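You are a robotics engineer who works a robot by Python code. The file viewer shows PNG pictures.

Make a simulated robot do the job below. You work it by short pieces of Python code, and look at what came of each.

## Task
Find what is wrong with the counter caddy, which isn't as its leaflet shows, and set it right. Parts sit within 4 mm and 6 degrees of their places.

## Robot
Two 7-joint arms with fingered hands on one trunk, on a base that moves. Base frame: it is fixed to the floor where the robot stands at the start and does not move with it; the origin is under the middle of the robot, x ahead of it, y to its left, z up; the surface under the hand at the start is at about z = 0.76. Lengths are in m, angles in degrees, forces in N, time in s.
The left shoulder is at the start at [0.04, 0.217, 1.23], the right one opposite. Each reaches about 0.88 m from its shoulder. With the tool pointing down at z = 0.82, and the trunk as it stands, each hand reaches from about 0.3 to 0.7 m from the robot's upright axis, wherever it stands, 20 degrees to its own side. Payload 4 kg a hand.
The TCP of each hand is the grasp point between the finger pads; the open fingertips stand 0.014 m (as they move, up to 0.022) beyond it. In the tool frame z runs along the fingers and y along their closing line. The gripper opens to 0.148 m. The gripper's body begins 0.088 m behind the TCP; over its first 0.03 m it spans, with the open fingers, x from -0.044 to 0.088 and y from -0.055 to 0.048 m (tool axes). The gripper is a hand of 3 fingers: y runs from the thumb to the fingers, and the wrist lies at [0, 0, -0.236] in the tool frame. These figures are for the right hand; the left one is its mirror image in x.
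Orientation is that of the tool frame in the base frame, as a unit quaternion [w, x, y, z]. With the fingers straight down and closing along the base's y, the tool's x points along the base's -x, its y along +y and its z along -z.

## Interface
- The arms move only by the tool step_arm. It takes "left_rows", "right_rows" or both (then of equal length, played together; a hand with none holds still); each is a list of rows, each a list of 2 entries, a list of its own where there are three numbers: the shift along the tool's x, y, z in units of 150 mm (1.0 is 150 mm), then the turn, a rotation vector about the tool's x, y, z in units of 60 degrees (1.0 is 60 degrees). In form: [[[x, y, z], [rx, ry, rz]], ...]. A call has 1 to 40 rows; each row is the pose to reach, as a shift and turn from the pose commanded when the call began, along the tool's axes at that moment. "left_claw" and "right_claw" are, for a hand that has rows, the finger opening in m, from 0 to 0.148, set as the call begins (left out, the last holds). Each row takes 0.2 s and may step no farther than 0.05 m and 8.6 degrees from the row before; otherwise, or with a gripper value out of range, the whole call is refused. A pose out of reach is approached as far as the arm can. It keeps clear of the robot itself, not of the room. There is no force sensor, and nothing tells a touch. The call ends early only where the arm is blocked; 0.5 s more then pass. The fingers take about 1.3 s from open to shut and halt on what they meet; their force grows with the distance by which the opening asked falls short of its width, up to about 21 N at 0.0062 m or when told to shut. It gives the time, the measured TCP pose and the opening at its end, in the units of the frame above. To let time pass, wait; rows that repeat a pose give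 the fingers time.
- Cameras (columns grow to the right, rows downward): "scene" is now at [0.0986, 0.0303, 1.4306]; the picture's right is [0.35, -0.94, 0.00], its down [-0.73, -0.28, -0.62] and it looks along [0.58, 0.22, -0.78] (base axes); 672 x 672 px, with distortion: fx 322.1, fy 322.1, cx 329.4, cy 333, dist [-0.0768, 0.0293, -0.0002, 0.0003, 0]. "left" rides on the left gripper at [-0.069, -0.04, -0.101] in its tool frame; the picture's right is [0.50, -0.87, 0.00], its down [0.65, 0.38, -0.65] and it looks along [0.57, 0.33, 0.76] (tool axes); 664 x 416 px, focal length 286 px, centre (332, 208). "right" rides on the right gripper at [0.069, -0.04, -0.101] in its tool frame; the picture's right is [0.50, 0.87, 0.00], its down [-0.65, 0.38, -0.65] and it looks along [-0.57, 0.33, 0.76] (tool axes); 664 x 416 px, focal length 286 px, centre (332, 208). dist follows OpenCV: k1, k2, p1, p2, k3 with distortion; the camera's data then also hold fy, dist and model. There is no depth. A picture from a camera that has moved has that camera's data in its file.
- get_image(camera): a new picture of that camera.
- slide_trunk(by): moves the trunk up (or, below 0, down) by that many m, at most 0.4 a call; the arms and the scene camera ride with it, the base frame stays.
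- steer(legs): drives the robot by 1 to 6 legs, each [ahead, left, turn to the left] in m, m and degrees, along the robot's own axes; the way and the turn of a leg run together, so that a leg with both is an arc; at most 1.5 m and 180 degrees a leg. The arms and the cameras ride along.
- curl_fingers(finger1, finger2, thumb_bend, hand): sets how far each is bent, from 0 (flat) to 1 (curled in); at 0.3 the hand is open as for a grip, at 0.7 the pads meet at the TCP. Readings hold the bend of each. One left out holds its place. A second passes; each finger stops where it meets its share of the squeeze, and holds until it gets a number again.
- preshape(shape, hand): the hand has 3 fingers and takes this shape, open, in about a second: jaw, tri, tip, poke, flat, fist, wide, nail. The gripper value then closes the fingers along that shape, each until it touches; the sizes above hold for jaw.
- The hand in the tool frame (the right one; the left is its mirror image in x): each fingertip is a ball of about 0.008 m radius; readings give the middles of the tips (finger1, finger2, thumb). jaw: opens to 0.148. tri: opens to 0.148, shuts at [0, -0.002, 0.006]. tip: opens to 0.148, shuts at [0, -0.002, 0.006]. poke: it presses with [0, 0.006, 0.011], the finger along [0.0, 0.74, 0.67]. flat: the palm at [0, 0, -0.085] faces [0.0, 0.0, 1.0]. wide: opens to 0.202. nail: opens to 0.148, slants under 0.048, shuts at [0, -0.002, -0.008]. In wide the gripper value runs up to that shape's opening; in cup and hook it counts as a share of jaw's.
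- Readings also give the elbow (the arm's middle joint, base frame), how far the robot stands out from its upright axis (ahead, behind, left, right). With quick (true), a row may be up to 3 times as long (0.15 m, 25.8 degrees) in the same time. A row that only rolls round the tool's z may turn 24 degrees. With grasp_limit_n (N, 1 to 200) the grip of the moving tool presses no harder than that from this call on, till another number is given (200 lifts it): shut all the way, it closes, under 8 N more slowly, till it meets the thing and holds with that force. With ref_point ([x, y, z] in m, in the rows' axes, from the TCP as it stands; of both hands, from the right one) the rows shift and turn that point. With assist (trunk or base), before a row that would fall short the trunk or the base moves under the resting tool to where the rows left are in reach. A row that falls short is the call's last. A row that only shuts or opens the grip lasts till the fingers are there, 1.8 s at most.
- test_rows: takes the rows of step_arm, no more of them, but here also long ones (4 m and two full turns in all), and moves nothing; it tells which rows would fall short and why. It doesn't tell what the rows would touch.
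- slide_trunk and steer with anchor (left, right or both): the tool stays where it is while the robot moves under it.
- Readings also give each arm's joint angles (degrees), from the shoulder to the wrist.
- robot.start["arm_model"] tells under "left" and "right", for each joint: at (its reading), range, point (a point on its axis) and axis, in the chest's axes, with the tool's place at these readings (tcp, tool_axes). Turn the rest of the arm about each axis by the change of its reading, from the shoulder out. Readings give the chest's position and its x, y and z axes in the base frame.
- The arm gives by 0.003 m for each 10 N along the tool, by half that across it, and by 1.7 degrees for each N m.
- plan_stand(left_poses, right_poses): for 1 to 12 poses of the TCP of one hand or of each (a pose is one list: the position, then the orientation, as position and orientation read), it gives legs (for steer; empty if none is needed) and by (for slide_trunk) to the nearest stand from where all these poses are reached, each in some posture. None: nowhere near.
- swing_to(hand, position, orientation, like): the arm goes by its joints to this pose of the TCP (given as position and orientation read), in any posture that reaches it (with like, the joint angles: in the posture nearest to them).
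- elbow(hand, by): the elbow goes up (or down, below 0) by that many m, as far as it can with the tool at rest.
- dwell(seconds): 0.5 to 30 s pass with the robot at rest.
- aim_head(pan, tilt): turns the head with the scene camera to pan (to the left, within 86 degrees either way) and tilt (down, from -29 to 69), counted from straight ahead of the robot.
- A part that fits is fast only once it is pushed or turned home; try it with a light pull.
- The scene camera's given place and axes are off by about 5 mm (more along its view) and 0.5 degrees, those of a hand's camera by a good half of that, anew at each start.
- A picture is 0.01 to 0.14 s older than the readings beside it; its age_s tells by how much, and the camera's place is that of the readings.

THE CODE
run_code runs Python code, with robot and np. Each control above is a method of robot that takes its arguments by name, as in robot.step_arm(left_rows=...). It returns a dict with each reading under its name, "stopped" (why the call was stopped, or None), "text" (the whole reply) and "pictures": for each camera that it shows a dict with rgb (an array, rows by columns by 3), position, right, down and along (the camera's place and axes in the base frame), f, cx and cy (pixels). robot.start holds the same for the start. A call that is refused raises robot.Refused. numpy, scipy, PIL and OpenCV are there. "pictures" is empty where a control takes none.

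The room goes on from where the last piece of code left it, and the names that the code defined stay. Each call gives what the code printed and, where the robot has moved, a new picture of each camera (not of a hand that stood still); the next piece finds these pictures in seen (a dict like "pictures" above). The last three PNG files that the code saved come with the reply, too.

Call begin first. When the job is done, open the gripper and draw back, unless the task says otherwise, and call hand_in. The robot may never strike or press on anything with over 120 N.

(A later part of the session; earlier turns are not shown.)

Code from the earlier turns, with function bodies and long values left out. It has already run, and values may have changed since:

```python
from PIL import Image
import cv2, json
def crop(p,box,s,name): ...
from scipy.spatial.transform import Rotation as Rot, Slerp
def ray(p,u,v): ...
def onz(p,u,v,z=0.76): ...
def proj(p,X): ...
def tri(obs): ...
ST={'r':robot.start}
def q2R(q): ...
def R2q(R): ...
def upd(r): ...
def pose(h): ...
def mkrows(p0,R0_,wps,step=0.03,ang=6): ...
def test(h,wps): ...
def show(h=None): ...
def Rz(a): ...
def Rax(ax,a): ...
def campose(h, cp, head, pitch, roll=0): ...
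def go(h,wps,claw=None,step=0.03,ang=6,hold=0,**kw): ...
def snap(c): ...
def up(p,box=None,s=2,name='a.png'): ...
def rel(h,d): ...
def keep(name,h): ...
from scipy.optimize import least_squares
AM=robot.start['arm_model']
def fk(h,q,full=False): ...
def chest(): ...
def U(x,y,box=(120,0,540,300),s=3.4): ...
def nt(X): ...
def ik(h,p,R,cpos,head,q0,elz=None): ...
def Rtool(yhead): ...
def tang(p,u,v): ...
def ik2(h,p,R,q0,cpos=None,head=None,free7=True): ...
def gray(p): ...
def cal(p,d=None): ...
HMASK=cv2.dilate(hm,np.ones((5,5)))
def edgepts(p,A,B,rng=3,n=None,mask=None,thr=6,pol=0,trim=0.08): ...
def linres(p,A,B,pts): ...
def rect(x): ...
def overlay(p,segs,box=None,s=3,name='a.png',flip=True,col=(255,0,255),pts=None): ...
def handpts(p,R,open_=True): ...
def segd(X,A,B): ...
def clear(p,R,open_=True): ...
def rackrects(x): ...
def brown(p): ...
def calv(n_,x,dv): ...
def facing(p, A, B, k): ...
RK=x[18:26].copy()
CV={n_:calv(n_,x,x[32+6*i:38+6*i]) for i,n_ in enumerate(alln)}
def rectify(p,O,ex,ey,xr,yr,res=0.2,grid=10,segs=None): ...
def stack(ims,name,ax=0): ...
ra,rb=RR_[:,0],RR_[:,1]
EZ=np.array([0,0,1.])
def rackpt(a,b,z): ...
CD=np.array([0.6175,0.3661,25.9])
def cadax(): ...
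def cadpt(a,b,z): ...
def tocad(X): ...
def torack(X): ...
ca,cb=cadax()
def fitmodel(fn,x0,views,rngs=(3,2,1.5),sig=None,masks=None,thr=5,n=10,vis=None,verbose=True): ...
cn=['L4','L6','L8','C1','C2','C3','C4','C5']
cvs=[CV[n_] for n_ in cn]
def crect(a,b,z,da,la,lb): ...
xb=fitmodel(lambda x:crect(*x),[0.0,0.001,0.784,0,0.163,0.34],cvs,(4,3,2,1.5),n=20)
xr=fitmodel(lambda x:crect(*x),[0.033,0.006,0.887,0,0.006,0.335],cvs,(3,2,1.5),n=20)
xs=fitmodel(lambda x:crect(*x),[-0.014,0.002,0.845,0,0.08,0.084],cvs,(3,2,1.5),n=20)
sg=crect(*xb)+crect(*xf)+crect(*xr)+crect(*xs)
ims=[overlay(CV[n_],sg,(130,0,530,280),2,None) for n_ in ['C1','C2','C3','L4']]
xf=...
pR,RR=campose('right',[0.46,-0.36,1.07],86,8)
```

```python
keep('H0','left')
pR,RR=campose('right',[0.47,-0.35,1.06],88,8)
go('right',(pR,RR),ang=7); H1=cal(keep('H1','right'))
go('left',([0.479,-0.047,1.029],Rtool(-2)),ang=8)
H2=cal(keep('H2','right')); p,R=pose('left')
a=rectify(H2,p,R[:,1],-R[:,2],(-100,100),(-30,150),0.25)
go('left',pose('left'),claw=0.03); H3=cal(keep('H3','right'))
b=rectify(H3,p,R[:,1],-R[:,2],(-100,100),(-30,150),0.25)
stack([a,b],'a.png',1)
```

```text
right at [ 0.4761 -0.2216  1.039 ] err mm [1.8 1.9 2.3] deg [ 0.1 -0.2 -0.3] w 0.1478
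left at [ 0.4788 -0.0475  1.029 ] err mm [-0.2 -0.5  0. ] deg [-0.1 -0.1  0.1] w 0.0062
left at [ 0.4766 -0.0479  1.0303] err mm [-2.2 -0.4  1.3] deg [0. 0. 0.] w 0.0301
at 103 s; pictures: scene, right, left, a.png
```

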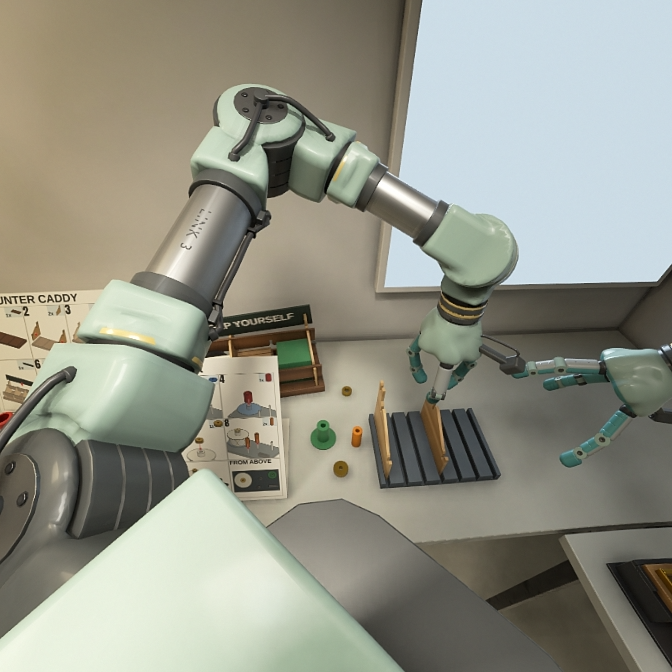

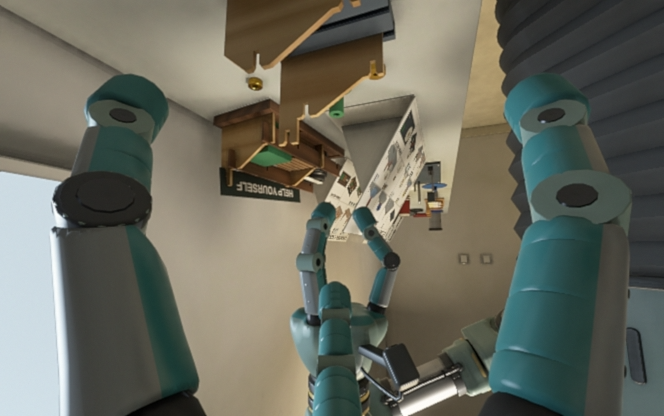

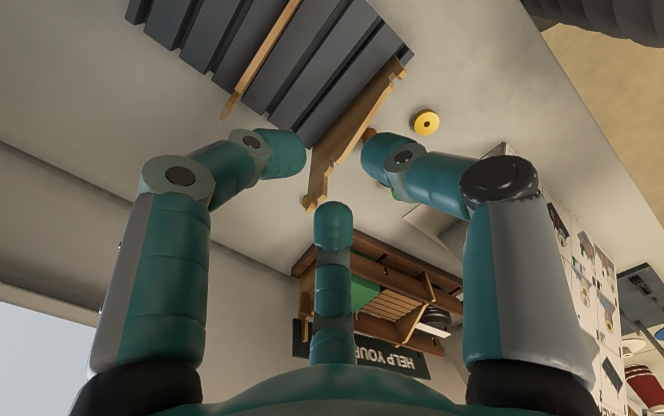

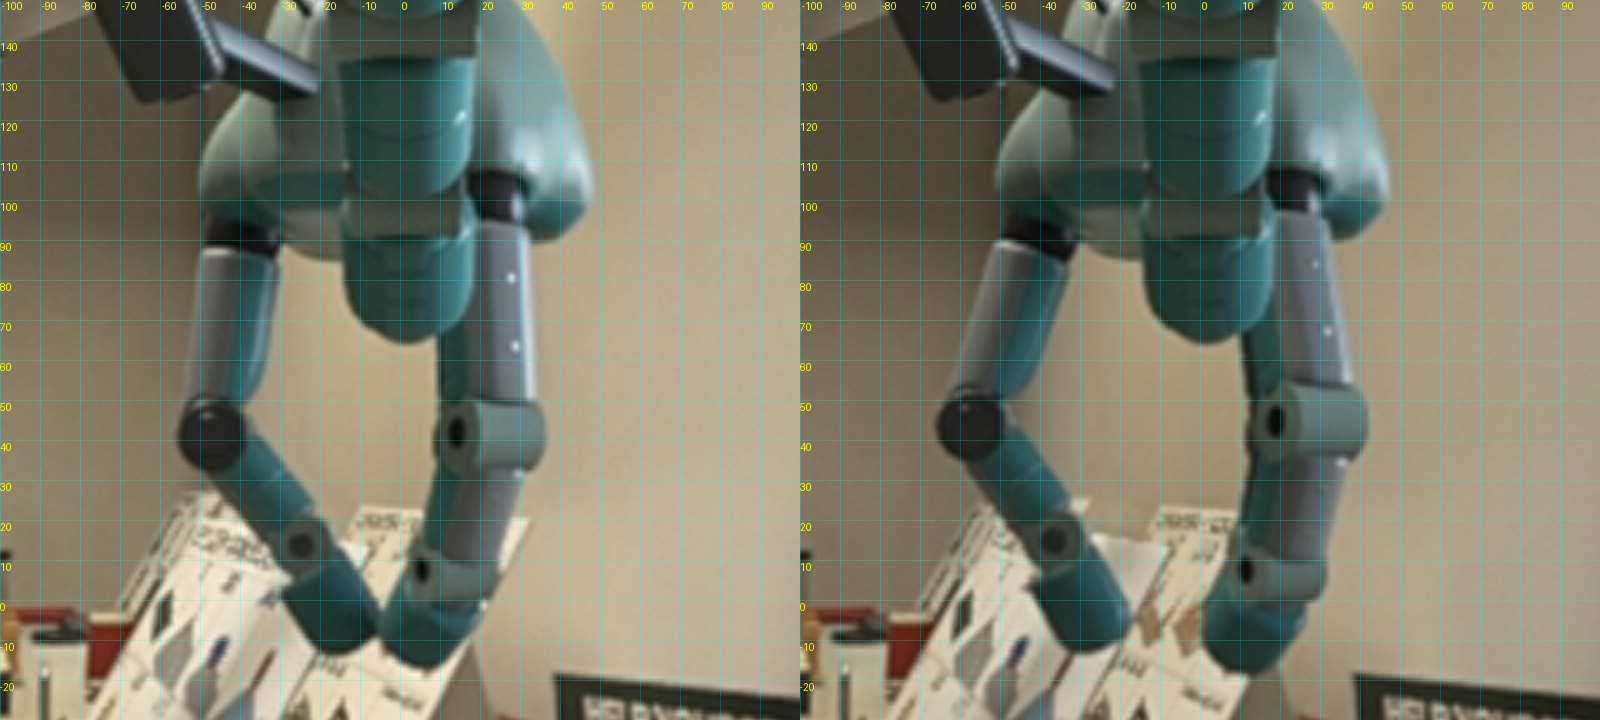

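```python
p,R=pose('right'); go('right',(p+[-0.03,-0.13,0.03],R))
go('right',([0.30,-0.42,1.10],Rtool(120)),ang=7)
for f_,t_ in ((0.55,0.65),(0.55,0.70),(0.55,0.72),(0.55,0.75),(0.55,0.8),(0.5,0.75),(0.52,0.6)):
    r=upd(robot.curl_fingers(finger1=f_,finger2=f_,thumb_bend=t_,hand='left')); print(f_,t_,r['left_bend'],r['left_fingertips'],r['left_grip_width'])
show()
```

```text
right at [ 0.4471 -0.3519  1.0671] err mm [ 1.  -0.1 -1.7] deg [0. 0. 0.] w 0.1478
right at [ 0.2987 -0.4218  1.1014] err mm [-1.3 -1.8  1.4] deg [ 0.1 -0.2  0.3] w 0.1478
0.55 0.65 [0.55, 0.55, 0.64] [[-0.0305, 0.018, 0.0062], [0.0316, 0.0182, 0.0053], [-0.0002, -0.018, 0.0064]] 0.0321
0.55 0.7 [0.55, 0.55, 0.7] [[-0.0305, 0.018, 0.0062], [0.0316, 0.0182, 0.0053], [-0.0006, -0.0086, 0.007]] 0.025
0.55 0.72 [0.55, 0.55, 0.72] [[-0.0305, 0.018, 0.0062], [0.0316, 0.0182, 0.0053], [0.0, -0.0043, 0.004]] 0.0231
0.55 0.75 [0.55, 0.55, 0.77] [[-0.0305, 0.018, 0.0062], [0.0316, 0.0182, 0.0053], [-0.0005, 0.0041, -0.0024]] 0.0201
0.55 0.8 [0.55, 0.55, 0.82] [[-0.0305, 0.018, 0.0062], [0.0316, 0.0182, 0.0053], [0.0003, 0.0119, -0.0148]] 0.0229
0.5 0.75 [0.5, 0.5, 0.78] [[-0.0391, 0.022, 0.0054], [0.0374, 0.022, 0.0055], [0.0, 0.0058, -0.0097]] 0.0295
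0.52 0.6 [0.52, 0.52, 0.6] [[-0.0361, 0.0208, 0.0064], [0.0361, 0.0215, 0.0053], [0.0001, -0.026, 0.0052]] 0.0438
left [0.478, -0.05, 1.0298] [0.001, 0.719, 0.695, 0.0] w 0.0438 j [118.7, 27.9, -121.2, 109.3, 132.1, -79.1, 116.1] el [0.4694, 0.217, 1.3659]
right [0.299, -0.4218, 1.1013] [0.0, -0.261, 0.965, 0.0] w 0.1478 j [118.0, 52.5, -106.4, 107.8, -108.2, 110.5, 51.9] el [0.0356, -0.5262, 1.3286]
at 116 s; pictures: scene, right, left
```

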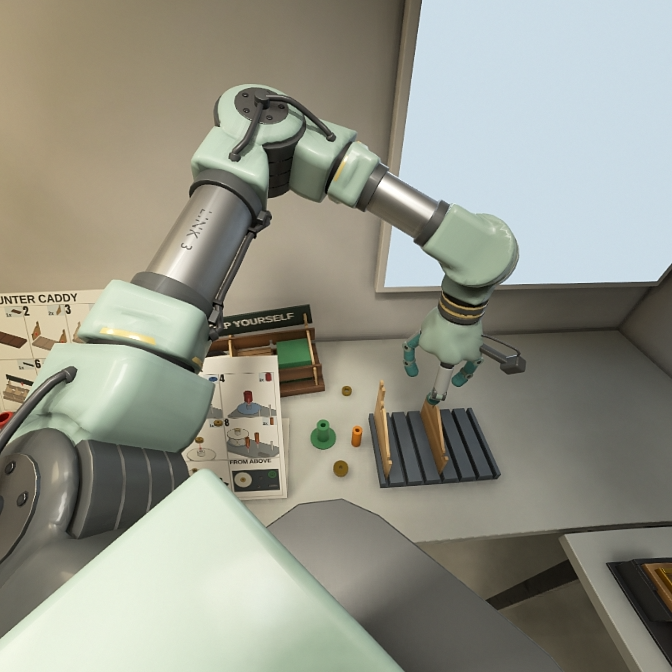

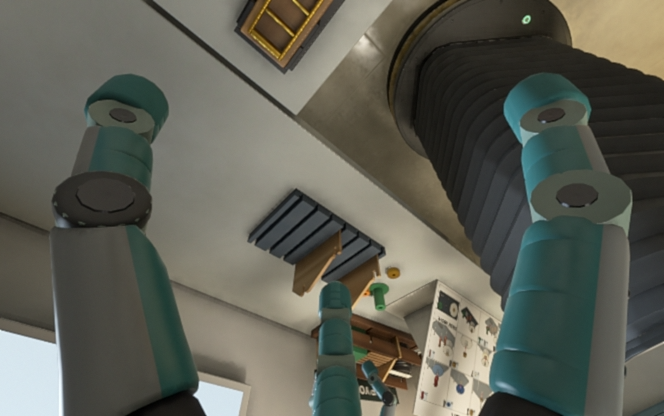

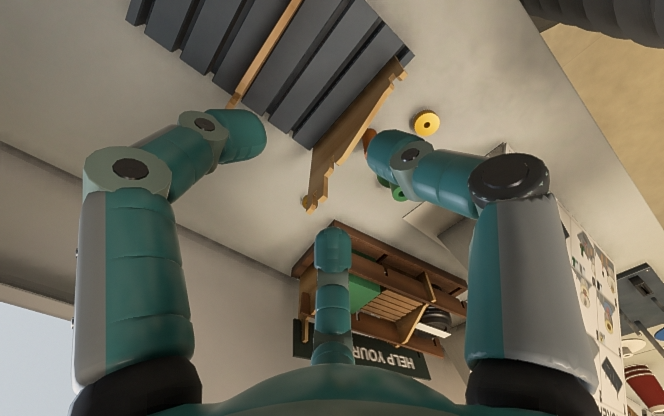

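```python
from matplotlib.path import Path as MPath
```

```text
Traceback (most recent call last):
  File "code38", line 2, in <module>
    from matplotlib.path import Path as MPath
ModuleNotFoundError: No module named 'matplotlib'
at 116 s; pictures: none, as the robot has not moved
```

```python
def inpoly(P_,poly):
    x,y=P_[:,0][:,None],P_[:,1][:,None]; a=poly; b=np.roll(poly,-1,0)
    with np.errstate(divide='ignore',invalid='ignore'):
        c=((a[:,1]>y)!=(b[:,1]>y))&(x<(b[:,0]-a[:,0])*(y-a[:,1])/(b[:,1]-a[:,1])+a[:,0])
    return c.sum(1)%2==1
def notch(c,top,sg=1,w=3.5,d=20,cw=2.5,ch=4.5):  # going in -s direction on top (ccw) when sg=1
    return [(c+sg*(w+cw),top),(c+sg*w,top-sg*ch),(c+sg*w,top-sg*d),(c-sg*w,top-sg*d),(c-sg*w,top-sg*ch),(c-sg*(w+cw),top)]
HB=0 # panels: h=0 is the front top; bottom at -PH
def pdiv(PH=75): return np.array([(-75,-PH),(75,-PH),(75,16),(46,40)]+notch(33.3,40)+[(16.5,40),(-48,0)]+notch(-61.8,0)+[(-75,0)],float)/1000
def pend(PH=75): return np.array([(-75,-PH),(75,-PH),(75,75)]+notch(60.5,75)+[(46,75),(46,40)]+notch(33.3,40)+[(16.5,40),(-48,0)]+notch(-61.8,0)+[(-75,0)],float)/1000
def prail(L=336.8,H=40,ns=(-151.5,-50.5,50.5,151.5)):  # h=0 is the top
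    pl=[(-L/2,-H)]
    for c in ns: pl+=notch(c,-H,-1)
    return np.array(pl+[(L/2,-H),(L/2,0),(-L/2,0)],float)/1000
def psign(H=60,L=336.8): return prail(L,H,(-151.5,151.5))
def pbox(l,h): return np.array([(-l/2,-h),(l/2,-h),(l/2,0),(-l/2,0)])
def plate(poly,O,R,t=0.006): return dict(poly=poly,O=np.array(O,float),R=R,t=t)
def psegs(pl):
    P_,O,R,t=pl['poly'],pl['O'],pl['R'],pl['t']; n=len(P_)
    F=[O+np.c_[P_[:,0],np.full(n,s*t/2),P_[:,1]]@R.T for s in(-1,1)]
    return [(f[i],f[(i+1)%n]) for f in F for i in range(n)]+[(F[0][i],F[1][i]) for i in range(n)]
def hidden(o,X,pls):
    X=np.atleast_2d(X); hid=np.zeros(len(X),bool)
    for pl in pls:
        ol=(o-pl['O'])@pl['R']; Xl=(X-pl['O'])@pl['R']; d=Xl-ol; L=np.linalg.norm(d,axis=1); t=pl['t']/2-0.0001
        with np.errstate(divide='ignore',invalid='ignore'):
            t1=(-t-ol[1])/d[:,1]; t2=(t-ol[1])/d[:,1]
        lo=np.clip(np.minimum(t1,t2),0,None); hi=np.minimum(np.maximum(t1,t2),1-0.0006/L); ok=hi>lo
        if not ok.any(): continue
        for f in np.linspace(0,1,14 if pl['t']>0.01 else 7):
            Q=ol+d[ok]*(lo[ok]+(hi[ok]-lo[ok])*f)[:,None]; hid[np.where(ok)[0][inpoly(Q[:,[0,2]],pl['poly'])]]=True
    return hid
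def vissegs(p,sg,pls,step=0.008):
    ks=[];AB=[]
    for k,(A,B) in enumerate(sg):
        n=max(1,int(np.linalg.norm(B-A)/step))
        for i in range(n): ks.append(k); AB.append((A+(B-A)*i/n,A+(B-A)*(i+1)/n))
    AB=np.array(AB); h=hidden(p['position'],AB[:,0]*0.75+AB[:,1]*0.25,pls)|hidden(p['position'],AB[:,0]*0.25+AB[:,1]*0.75,pls)
    return [(k,a,b) for k,(a,b),hh in zip(ks,AB,h) if not hh]
def fitpl(fn,x0,views,occ=(),rngs=(3,2,1.5),step=0.008,**kw):
    # fn(x) -> list of plates
    x=np.array(x0,float); cache={}
    def segs(x): return [s for pl in fn(x) for s in psegs(pl)]
    def vis(p,A,B,k,x):
        key=(id(p),x.tobytes())
        if key not in cache:
            d={}
            for kk,a,b in vissegs(p,segs(x),list(fn(x))+list(occ),step): d.setdefault(kk,[]).append((a,b))
            cache[key]=d
        return cache[key].get(k,[])
    return fitmodel(segs,x,views,rngs,vis=vis,**kw)
def drawpl(p,pls,occ=(),**kw):
    sg=[s for pl in pls for s in psegs(pl)]
    return overlay(p,[(a,b) for k,a,b in vissegs(p,sg,list(pls)+list(occ),0.004)],**kw)
def rv(x): return Rot.from_rotvec(np.radians(x)).as_matrix()
def RC(): return Rz(CD[2])
def cpanel(poly,x): return plate(poly,cadpt(*x[:3]),RC()@rv(x[3:6]))          # s along a
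def crail(poly,x): return plate(poly,cadpt(*x[:3]),RC()@rv(x[3:6])@Rz(-90))   # s along -b (to the right), thickness along a
def cbox(a,b,z,la,lb,h,da=0): return plate(pbox(la,h),cadpt(a,b,z),RC()@Rz(da),lb)
GOODS=dict(sl=cbox(-0.0142,0.0014,0.8466,0.080,0.086,0.066),gr=cbox(*tocad([0.6477,0.2709,0.8602]),0.0815,0.082,0.08),li=cbox(*tocad([0.5617,0.4489,0.8664]),0.075,0.086,0.086))
BASE=cbox(0.0007,0.0013,0.781,0.163,0.34,0.021)
FR=crail(prail(),[-0.0618,0.0037,0.8462,0,0,-0.1]); BR=crail(prail(),[0.0335,0.0058,0.8864,0,0,0])
print(tri([(CV['L4'],*U(331,330)),(CV['L6'],*U(413,620))]))
A=tocad(tri([(CV['L4'],*U(331,330)),(CV['L6'],*U(413,620))])[0]); print(A)
occ=list(GOODS.values())+[BASE,FR,BR]
xdv=fitpl(lambda x:[cpanel(pdiv(),x)],[0,0.055,0.846,-2.5,0,0],cvs,occ,sig=[.003,.003,.003,3,2,2])
xen=fitpl(lambda x:[cpanel(pend(),x)],[0,-0.146,0.846,-2.5,0,0],cvs,occ,sig=[.003,.003,.003,3,2,2])
DV=cpanel(pdiv(),xdv); EN=cpanel(pend(),xen)
xsg=fitpl(lambda x:[crail(psign(x[6]),x)],[0.070,0.014,0.928,-5.5,0,-3,60],cvs,occ+[DV,EN],rngs=(6,4,3,2,1.5),sig=[.01,.01,.01,3,3,3,5])
SG=crail(psign(xsg[6]),xsg)
ims=[drawpl(CV[n_],[DV,EN,SG,FR,BR],occ,box=(130,0,530,280),s=2,name=None) for n_ in ['C1','C4','C3','L4']]
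Image.fromarray(np.vstack([np.hstack(ims[:2]),np.hstack(ims[2:])])).save('a.png')
```

```text
(array([0.6158, 0.5628, 0.9136]), [array([-0. ,  0.1]), array([ 0. , -0.1])])
[0.0844 0.1777 0.9136]
fit [ 0.0004  0.0554  0.8464 -3.3    -0.0315  0.0647] 
  sd [0.     0.0001 0.0001 0.1324 0.0798 0.0493] med 0.21 n 588 in 0.91
fit [ 0.0002 -0.1452  0.8467 -3.4441  0.2391 -0.1786] 
  sd [0.0001 0.     0.0001 0.0756 0.069  0.0451] med 0.24 n 660 in 0.82
fit [ 0.0719  0.0116  0.9288 -5.6516 -2.4885 -4.2189 61.6159] 
  sd [0.     0.0001 0.0001 0.0298 0.0568 0.0169 0.1257] med 0.15 n 1876 in 0.92
at 116 s; pictures: a.png
```

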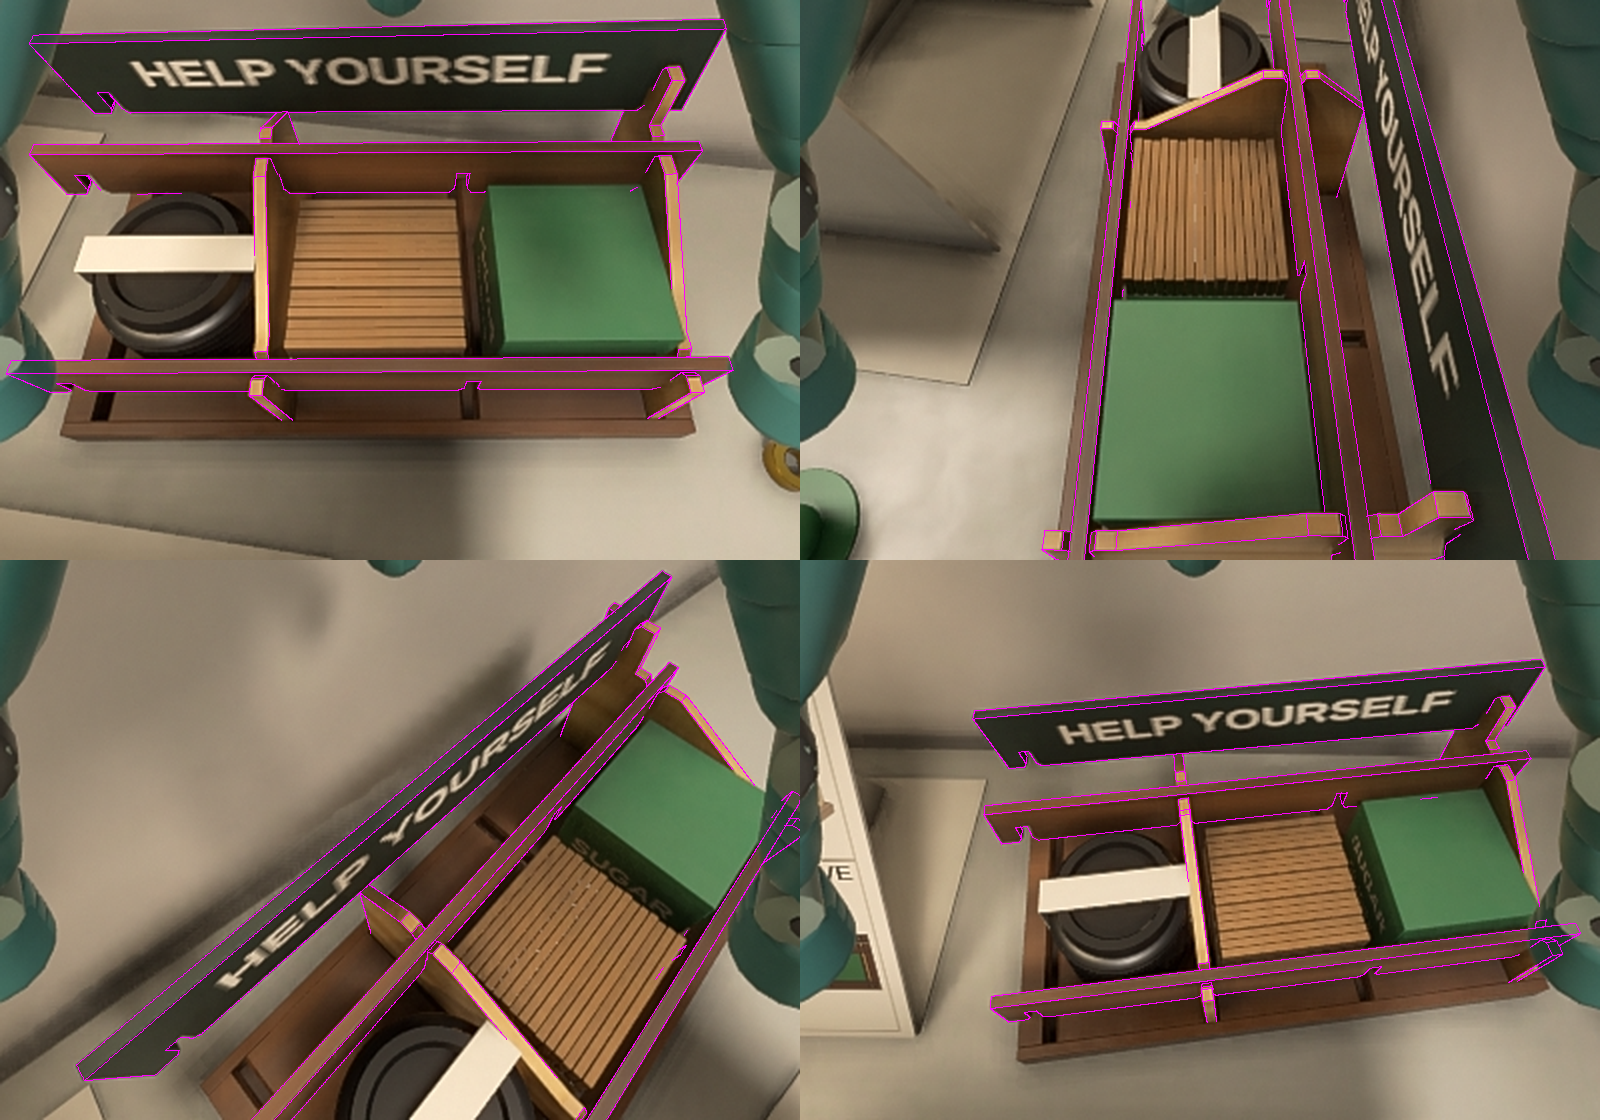

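```python
pR,RR=campose('right',[0.20,-0.40,1.27],50,0); print(pR,RR[:,2]); test('right',[(pR,RR)])
Sx=seen['scene']; p,R=pose('left'); w=p-0.236*R[:,2]
d=w-Sx['position']; hd=np.degrees(np.arctan2(d[1],d[0])); print(hd)
rectify(Sx,w,Rz(hd-90)[:,0],EZ,(-150,150),(-200,150),0.35,grid=20).save('a.png')
cp_,cR_=chest()
def ax6(q):
    m=AM['left']; R=np.eye(3); out=[]
    for i in range(7):
        ax=np.array(m['axis'][i]); out.append(cR_@R@ax); R=R@Rot.from_rotvec(ax/np.linalg.norm(ax)*np.radians(q[i]-m['at'][i])).as_matrix()
    return out[4],out[5]
print(ax6(ST['r']['left_joint angles']))
print(ax6(ik2('left',[0.677,0.408,0.92],Rtool(23),[95,70,-111,61,126,-87,66])[0]))
```

```text
[ 0.2825 -0.3014  1.2646] [ 0.4871  0.5807 -0.6523]
every row is in reach
right fingertips at the last pose, as now bent (base frame): [[0.215, -0.271, 1.229], [0.321, -0.255, 1.323], [0.323, -0.363, 1.23]]
-13.72782072298647
(array([0.0862, 0.9167, 0.3901]), array([-0.7672,  0.4068,  0.4959]))
(array([-0.934 ,  0.2396,  0.2651]), array([-0.5637, -0.6597,  0.4971]))
at 116 s; pictures: scene, a.png
```

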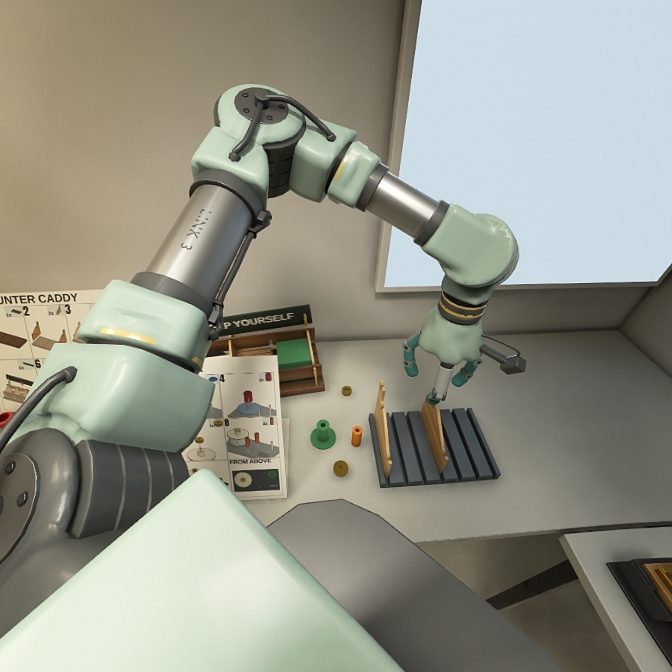

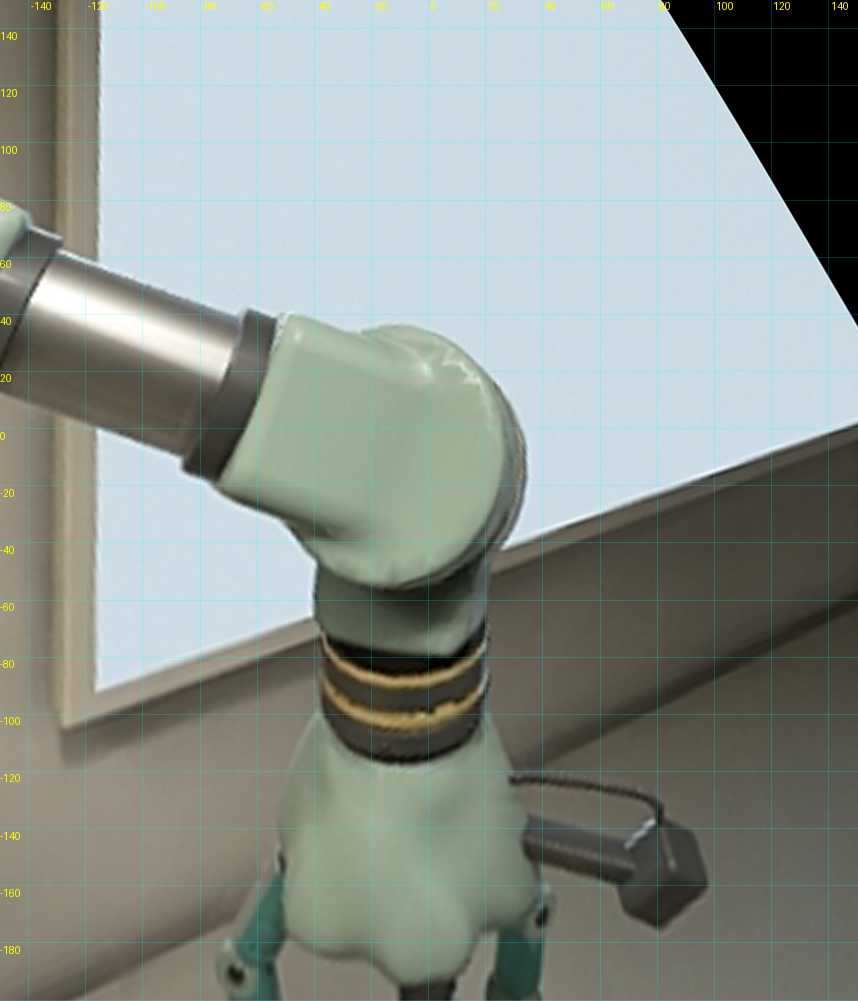

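```python
def rpanel(poly,x): return plate(poly,rackpt(*x[:3]),Rz(RK[3])@rv(x[3:6]))
def rackocc():
    L,pt,gw,en=RK[4:8]; lim=[-3*pt-gw/2-en]+[i*pt+s*gw/2 for i in range(-3,4) for s in(-1,1)]+[3*pt+gw/2+en]
    return [plate(pbox(L,0.0244),rackpt(0,(a+b)/2,RK[2]),Rz(RK[3]),b-a) for a,b in zip(lim[::2],lim[1::2])]
RO=rackocc()
kn=['K1','K2','K3','K4','K5','K6','K7','L10']; kvs=[CV[n_] for n_ in kn]
xrd=fitpl(lambda x:[rpanel(pdiv(),x)],[0.0045,0,0.84,0,0,0],kvs,RO,sig=[.003,.003,.003,3,2,2])
xre=fitpl(lambda x:[rpanel(pend(),x)],[0.0045,3*RK[5],0.84,0,0,0],kvs,RO,sig=[.003,.003,.003,3,2,2])
RDV=rpanel(pdiv(),xrd); REN=rpanel(pend(),xre)
def perr(h,p,R):
    pm,Rm=pose(h); return (pm-p)*1000,np.degrees(Rot.from_matrix(Rm@R.T).as_rotvec())
def goto(h,p,R,tol=0.4,atol=0.15,n=3,**kw):
    for i in range(n):
        e,ea=perr(h,p,R)
        if np.linalg.norm(e)<tol and np.linalg.norm(ea)<atol: break
        r=go(h,(np.array(p),R),**kw)
        if r['stopped']: break
def inc(h,d,step=0.004,dR=None,about=None,hold=1,ang=2,quiet=False):
    p,R=pose(h); d=np.array(d,float); dR=np.eye(3) if dR is None else dR
    c=p if about is None else np.array(about)
    p1=c+dR@(p-c)+d; rows=mkrows(p,R,[(p1,dR@R)],step,ang); rows+=[rows[-1]]*hold
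    r=upd(robot.step_arm(**{h+'_rows':rows})); e,ea=perr(h,p1,dR@R)
    if not quiet: print('inc',np.round(d*1000,1),'->',pose(h)[0],'short',np.round(e,1),np.round(ea,1),'tips',np.round(np.array(r[h+'_fingertips'])*1000,1).tolist())
    return e
def curl(f,t,h='left',f2=None):
    r=upd(robot.curl_fingers(finger1=f,finger2=f if f2 is None else f2,thumb_bend=t,hand=h)); print('curl',r[h+'_bend'],np.round(np.array(r[h+'_fingertips'])*1000,1).tolist(),r[h+'_grip_width'],pose(h)[0]); return r
FLIP=np.diag([1.,-1,-1])
def grip_pose(pl,s,h,yoff=0.001):
    # tool x along the plate's s, tool z down the plate; ball centres at height h
    R=pl['R']@FLIP; return pl['O']+pl['R']@np.array([s,0,h+0.006])-R[:,1]*yoff,R
gp,gR=grip_pose(RDV,0.025,0.026); print(gp,gR)
curl(0.55,0.64)
goto('left',gp+[0,0,0.05],gR,ang=7)
Hx=cal(keep('G1','left')); drawpl(Hx,[RDV,REN],RO,s=2,name='a.png');
```

```text
fit [ 0.0049  0.0002  0.8397  0.1612  0.2606 -0.024 ] 
  sd [0.     0.     0.0001 0.0751 0.0656 0.0348] med 0.19 n 863 in 0.89
fit [ 0.0051  0.1143  0.8396 -0.1846  0.3541 -0.0006] 
  sd [0.     0.     0.     0.0355 0.0418 0.0255] med 0.29 n 1255 in 0.77
[ 0.551  -0.0851  0.8715] [[ 0.9497  0.3131 -0.0052]
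 [ 0.3132 -0.9497  0.0012]
 [-0.0045 -0.0028 -1.    ]]
curl [0.55, 0.55, 0.64] [[-31.1, 18.4, 6.0], [31.0, 18.2, 6.5], [-0.1, -18.9, 5.2]] 0.0337 [ 0.478  -0.05    1.0298]
left at [ 0.5506 -0.0847  0.9203] err mm [-0.4  0.4 -1.2] deg [ 0.2 -0.  -0.1] w 0.0337
left at [ 0.5511 -0.0855  0.9216] err mm [ 0.1 -0.4  0.1] deg [-0.1 -0.1  0.1] w 0.0337
left at [ 0.5519 -0.0853  0.9211] err mm [ 0.9 -0.2 -0.4] deg [-0.1 -0.1  0.1] w 0.0337
at 121 s; pictures: scene, left, a.png
```

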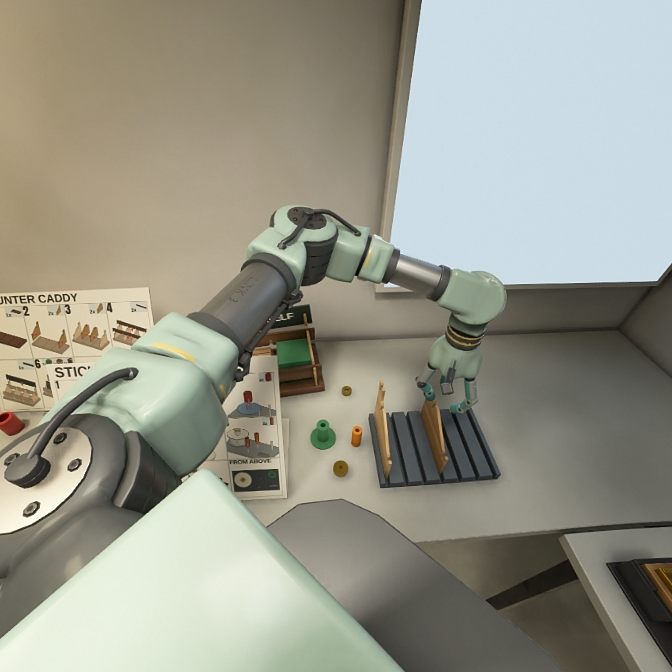

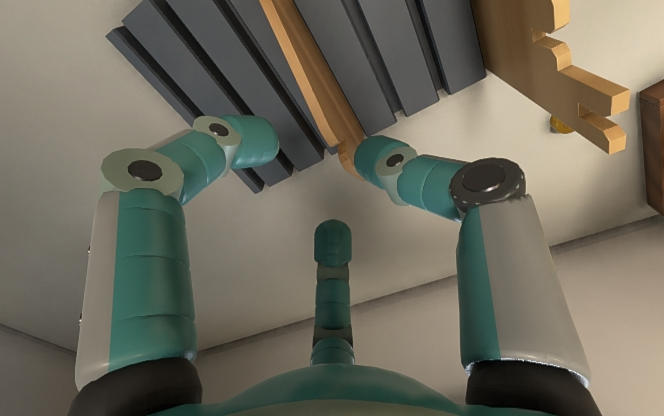

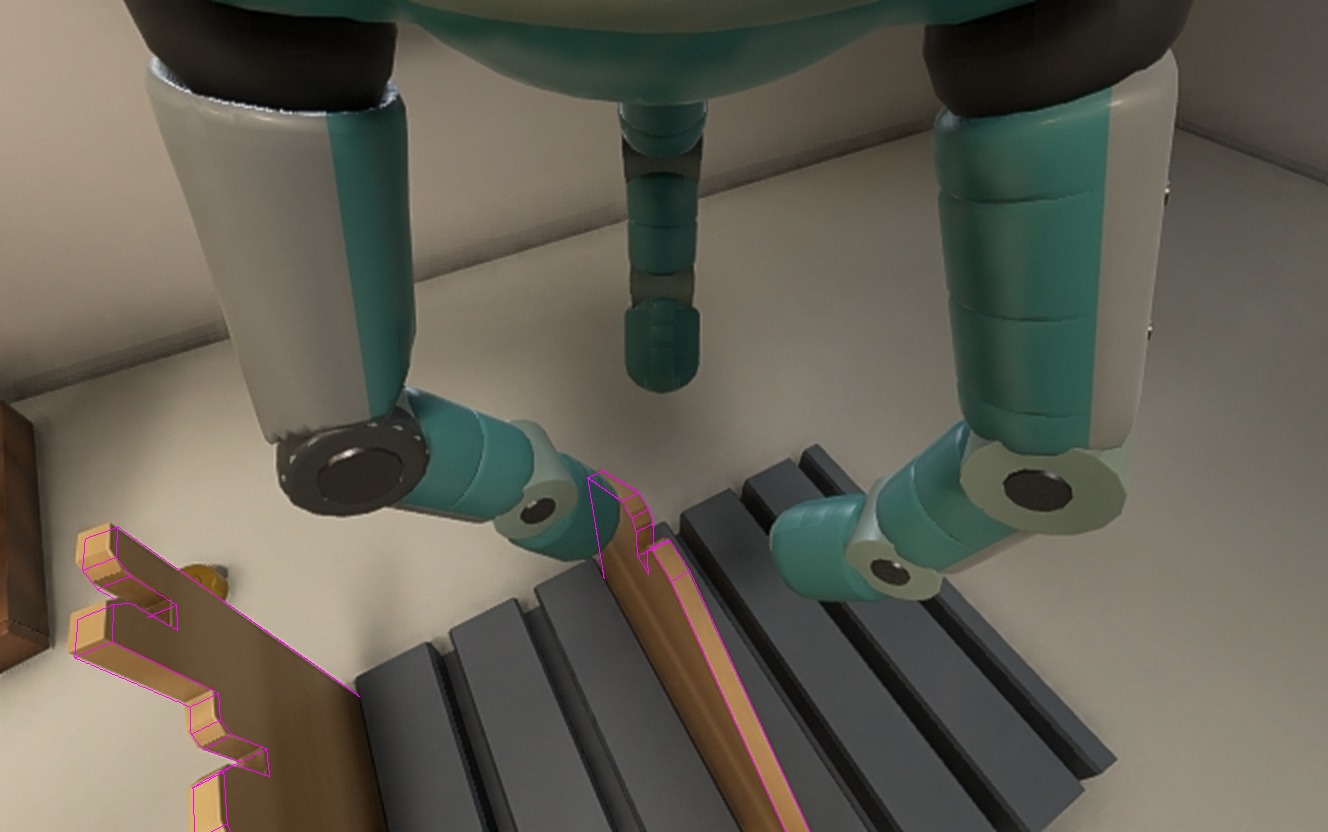

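```python
EST={}
def est(h):
    if h not in EST: EST[h]=pose(h)
    return EST[h]
def mv(p,R,h='left',step=0.03,ang=6,via=(),hold=0,gain=None,claw=None,quiet=False,**kw):
    p0,R0_=est(h); p=np.array(p,float); wps=list(via)+[(p,R)]
    rows=mkrows(p0,R0_,wps,step,ang); rows+=[rows[-1]]*hold; assert len(rows)<=40,len(rows)
    a={h+'_rows':rows}
    if claw is not None: a[h+'_claw']=claw
    r=upd(robot.step_arm(**a,**kw)); pm,Rm=pose(h); e=pm-p; ea=Rot.from_matrix(Rm@R.T).as_rotvec()
    dist=np.linalg.norm(p-p0)+0.2*np.linalg.norm(Rot.from_matrix(R@R0_.T).as_rotvec())
    g=gain if gain is not None else min(0.9,0.35+dist*4)
    if r['stopped']: g=1
    EST[h]=(p+g*e,Rot.from_rotvec(g*ea).as_matrix()@R)
    if not quiet: print(h,pm,'err',np.round(e*1000,1),np.round(np.degrees(ea),2),'tips',np.round(np.array(r[h+'_fingertips'])*1000,1).tolist() if h=='left' else '')
    return e*1000
mv(gp+[0,0,0.025],gR,step=0.01); mv(gp,gR,step=0.006); mv(gp,gR)
curl(0.61,0.76)
G2=cal(keep('G2','left')); drawpl(G2,[RDV,REN],RO,box=(180,0,480,300),s=4,name='a.png');
```

```text
left [ 0.5498 -0.0834  0.8979] err [-1.2  1.7  1.4] [-0.16  0.27 -0.06] tips [[-31.1, 18.4, 6.0], [31.0, 18.2, 6.5], [-0.1, -18.9, 5.2]]
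left [ 0.5503 -0.0853  0.8714] err [-0.7 -0.2 -0.1] [-0.01  0.06 -0.06] tips [[-31.1, 18.4, 6.0], [31.0, 18.2, 6.5], [-0.1, -18.9, 5.2]]
left [ 0.5508 -0.0854  0.871 ] err [-0.2 -0.3 -0.5] [-0.13  0.04 -0.06] tips [[-31.1, 18.4, 6.0], [31.0, 18.2, 6.5], [-0.1, -18.9, 5.2]]
curl [0.6, 0.6, 0.72] [[-21.7, 14.7, 7.1], [22.3, 14.5, 6.3], [-0.3, -0.9, 3.2]] 0.0124 [ 0.5508 -0.0858  0.8709]
at 125 s; pictures: scene, left, a.png
```

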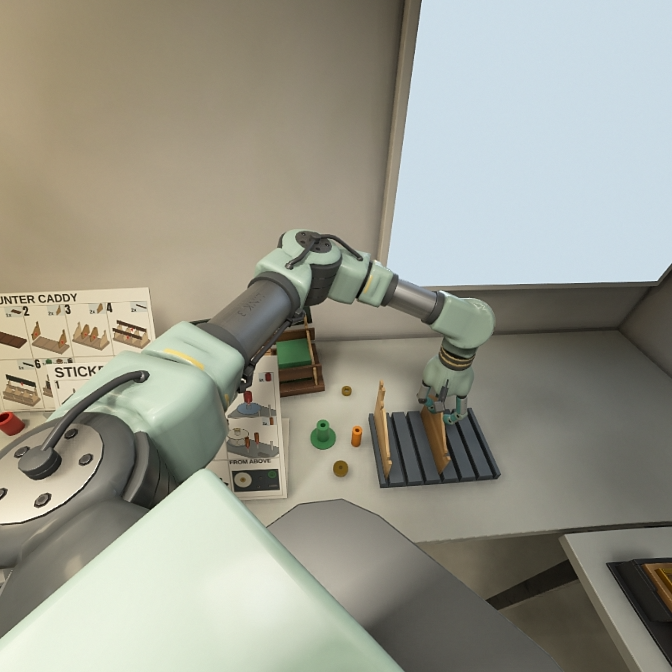

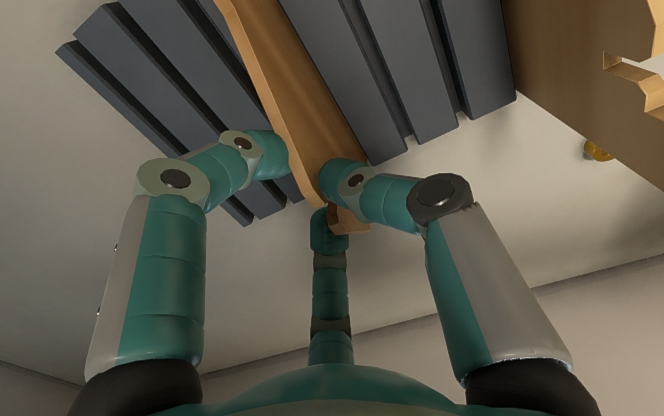

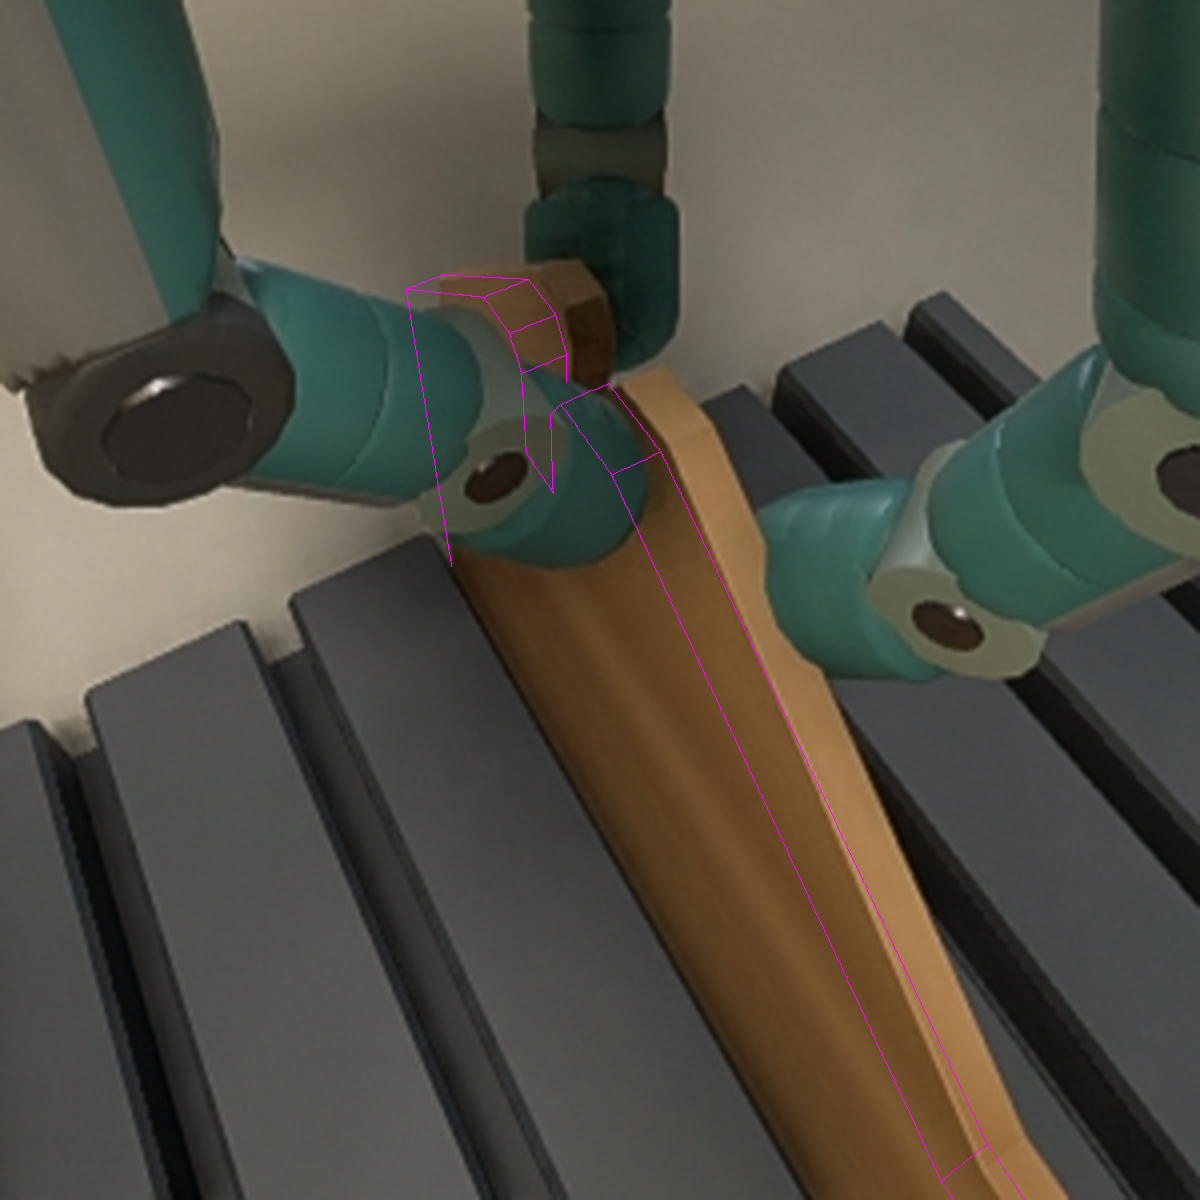

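```python
def tealmask(p):
    hsv=cv2.cvtColor(p['rgb'],cv2.COLOR_RGB2HSV); m=((hsv[...,0]>62)&(hsv[...,0]<100)&(hsv[...,1]>70)).astype(np.uint8)
    m=cv2.morphologyEx(m,cv2.MORPH_OPEN,np.ones((3,3)))
    for poly in ([(60,416),(85,360),(135,165),(165,152),(225,128),(262,135),(262,175),(215,205),(205,390),(305,360),(312,245),(352,245),(356,360),(465,385),(425,240),(375,225),(338,190),(340,165),(440,170),(472,185),(575,350),(610,416)],):
        cv2.fillPoly(m,[np.array(poly)],1)
    return cv2.dilate(m,np.ones((7,7)))
def intool(pl,T): p,R=T; return plate(pl['poly'],R.T@(pl['O']-p),R.T@pl['R'],pl['t'])
def fromtool(pl,T): p,R=T; return plate(pl['poly'],p+R@pl['O'],R@pl['R'],pl['t'])
def pert(pl,x,c=None):
    c=pl['O'] if c is None else c; dR=pl['R']@rv(x[3:6])@pl['R'].T
    return plate(pl['poly'],c+dR@(pl['O']-c)+pl['R']@np.array(x[:3])/1000,dR@pl['R'],pl['t'])
def camtcp(p):
    # tool pose behind a hand picture, from the picture's own (finer) camera data
    return p['tcp']
def refit(pl,views,occ=(),masks=None,c=None,rngs=(8,5,3,2,1.5),sig=(5,5,5,4,3,3),**kw):
    x=fitpl(lambda x:[pert(pl,x,c)],np.zeros(6),views,occ,rngs=rngs,sig=sig,masks=masks,**kw); return pert(pl,x,c)
g0=pert(RDV,[0,-6,0,3.3,0,0],gp)
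g=refit(g0,[G2],RO,[tealmask(G2)],c=gp)
def report(pl,T,s=0.025,h=0.026):
    t=intool(pl,T); print('grip point in tool mm',np.round((t['O']+t['R']@[s,0,h])*1000,1),'rot',np.round(np.degrees(Rot.from_matrix(t['R']@FLIP).as_rotvec()),2))
report(g,G2['tcp'])
drawpl(G2,[g],RO,box=(180,0,480,300),s=3,name='a.png')
mv(gp+[0,0,0.03]-0.006*gR[:,1],gR,step=0.005,via=[(gp-0.006*gR[:,1],gR)],hold=2)
G3=cal(keep('G3','left')); g3=fromtool(intool(g,G2['tcp']),G3['tcp'])
drawpl(G3,[g3],RO,box=(180,0,480,300),s=3,name='b.png');
```

```text
fit [-0.7138  0.2927  1.4456  0.8381  1.0474 -0.4525] 
  sd [0.1437 0.0918 0.1371 0.1703 0.2043 0.0981] med 0.12 n 62 in 0.9
grip point in tool mm [-0.4  5.7  4.1] rot [ 4.24 -0.98  0.36]
left [ 0.5497 -0.0793  0.9028] err [0.5 0.1 1.2] [-0.13  0.04 -0.06] tips [[-21.9, 13.3, 5.4], [21.5, 14.6, 6.0], [-0.2, -1.7, 3.3]]
at 127 s; pictures: scene, left, a.png, b.png
```

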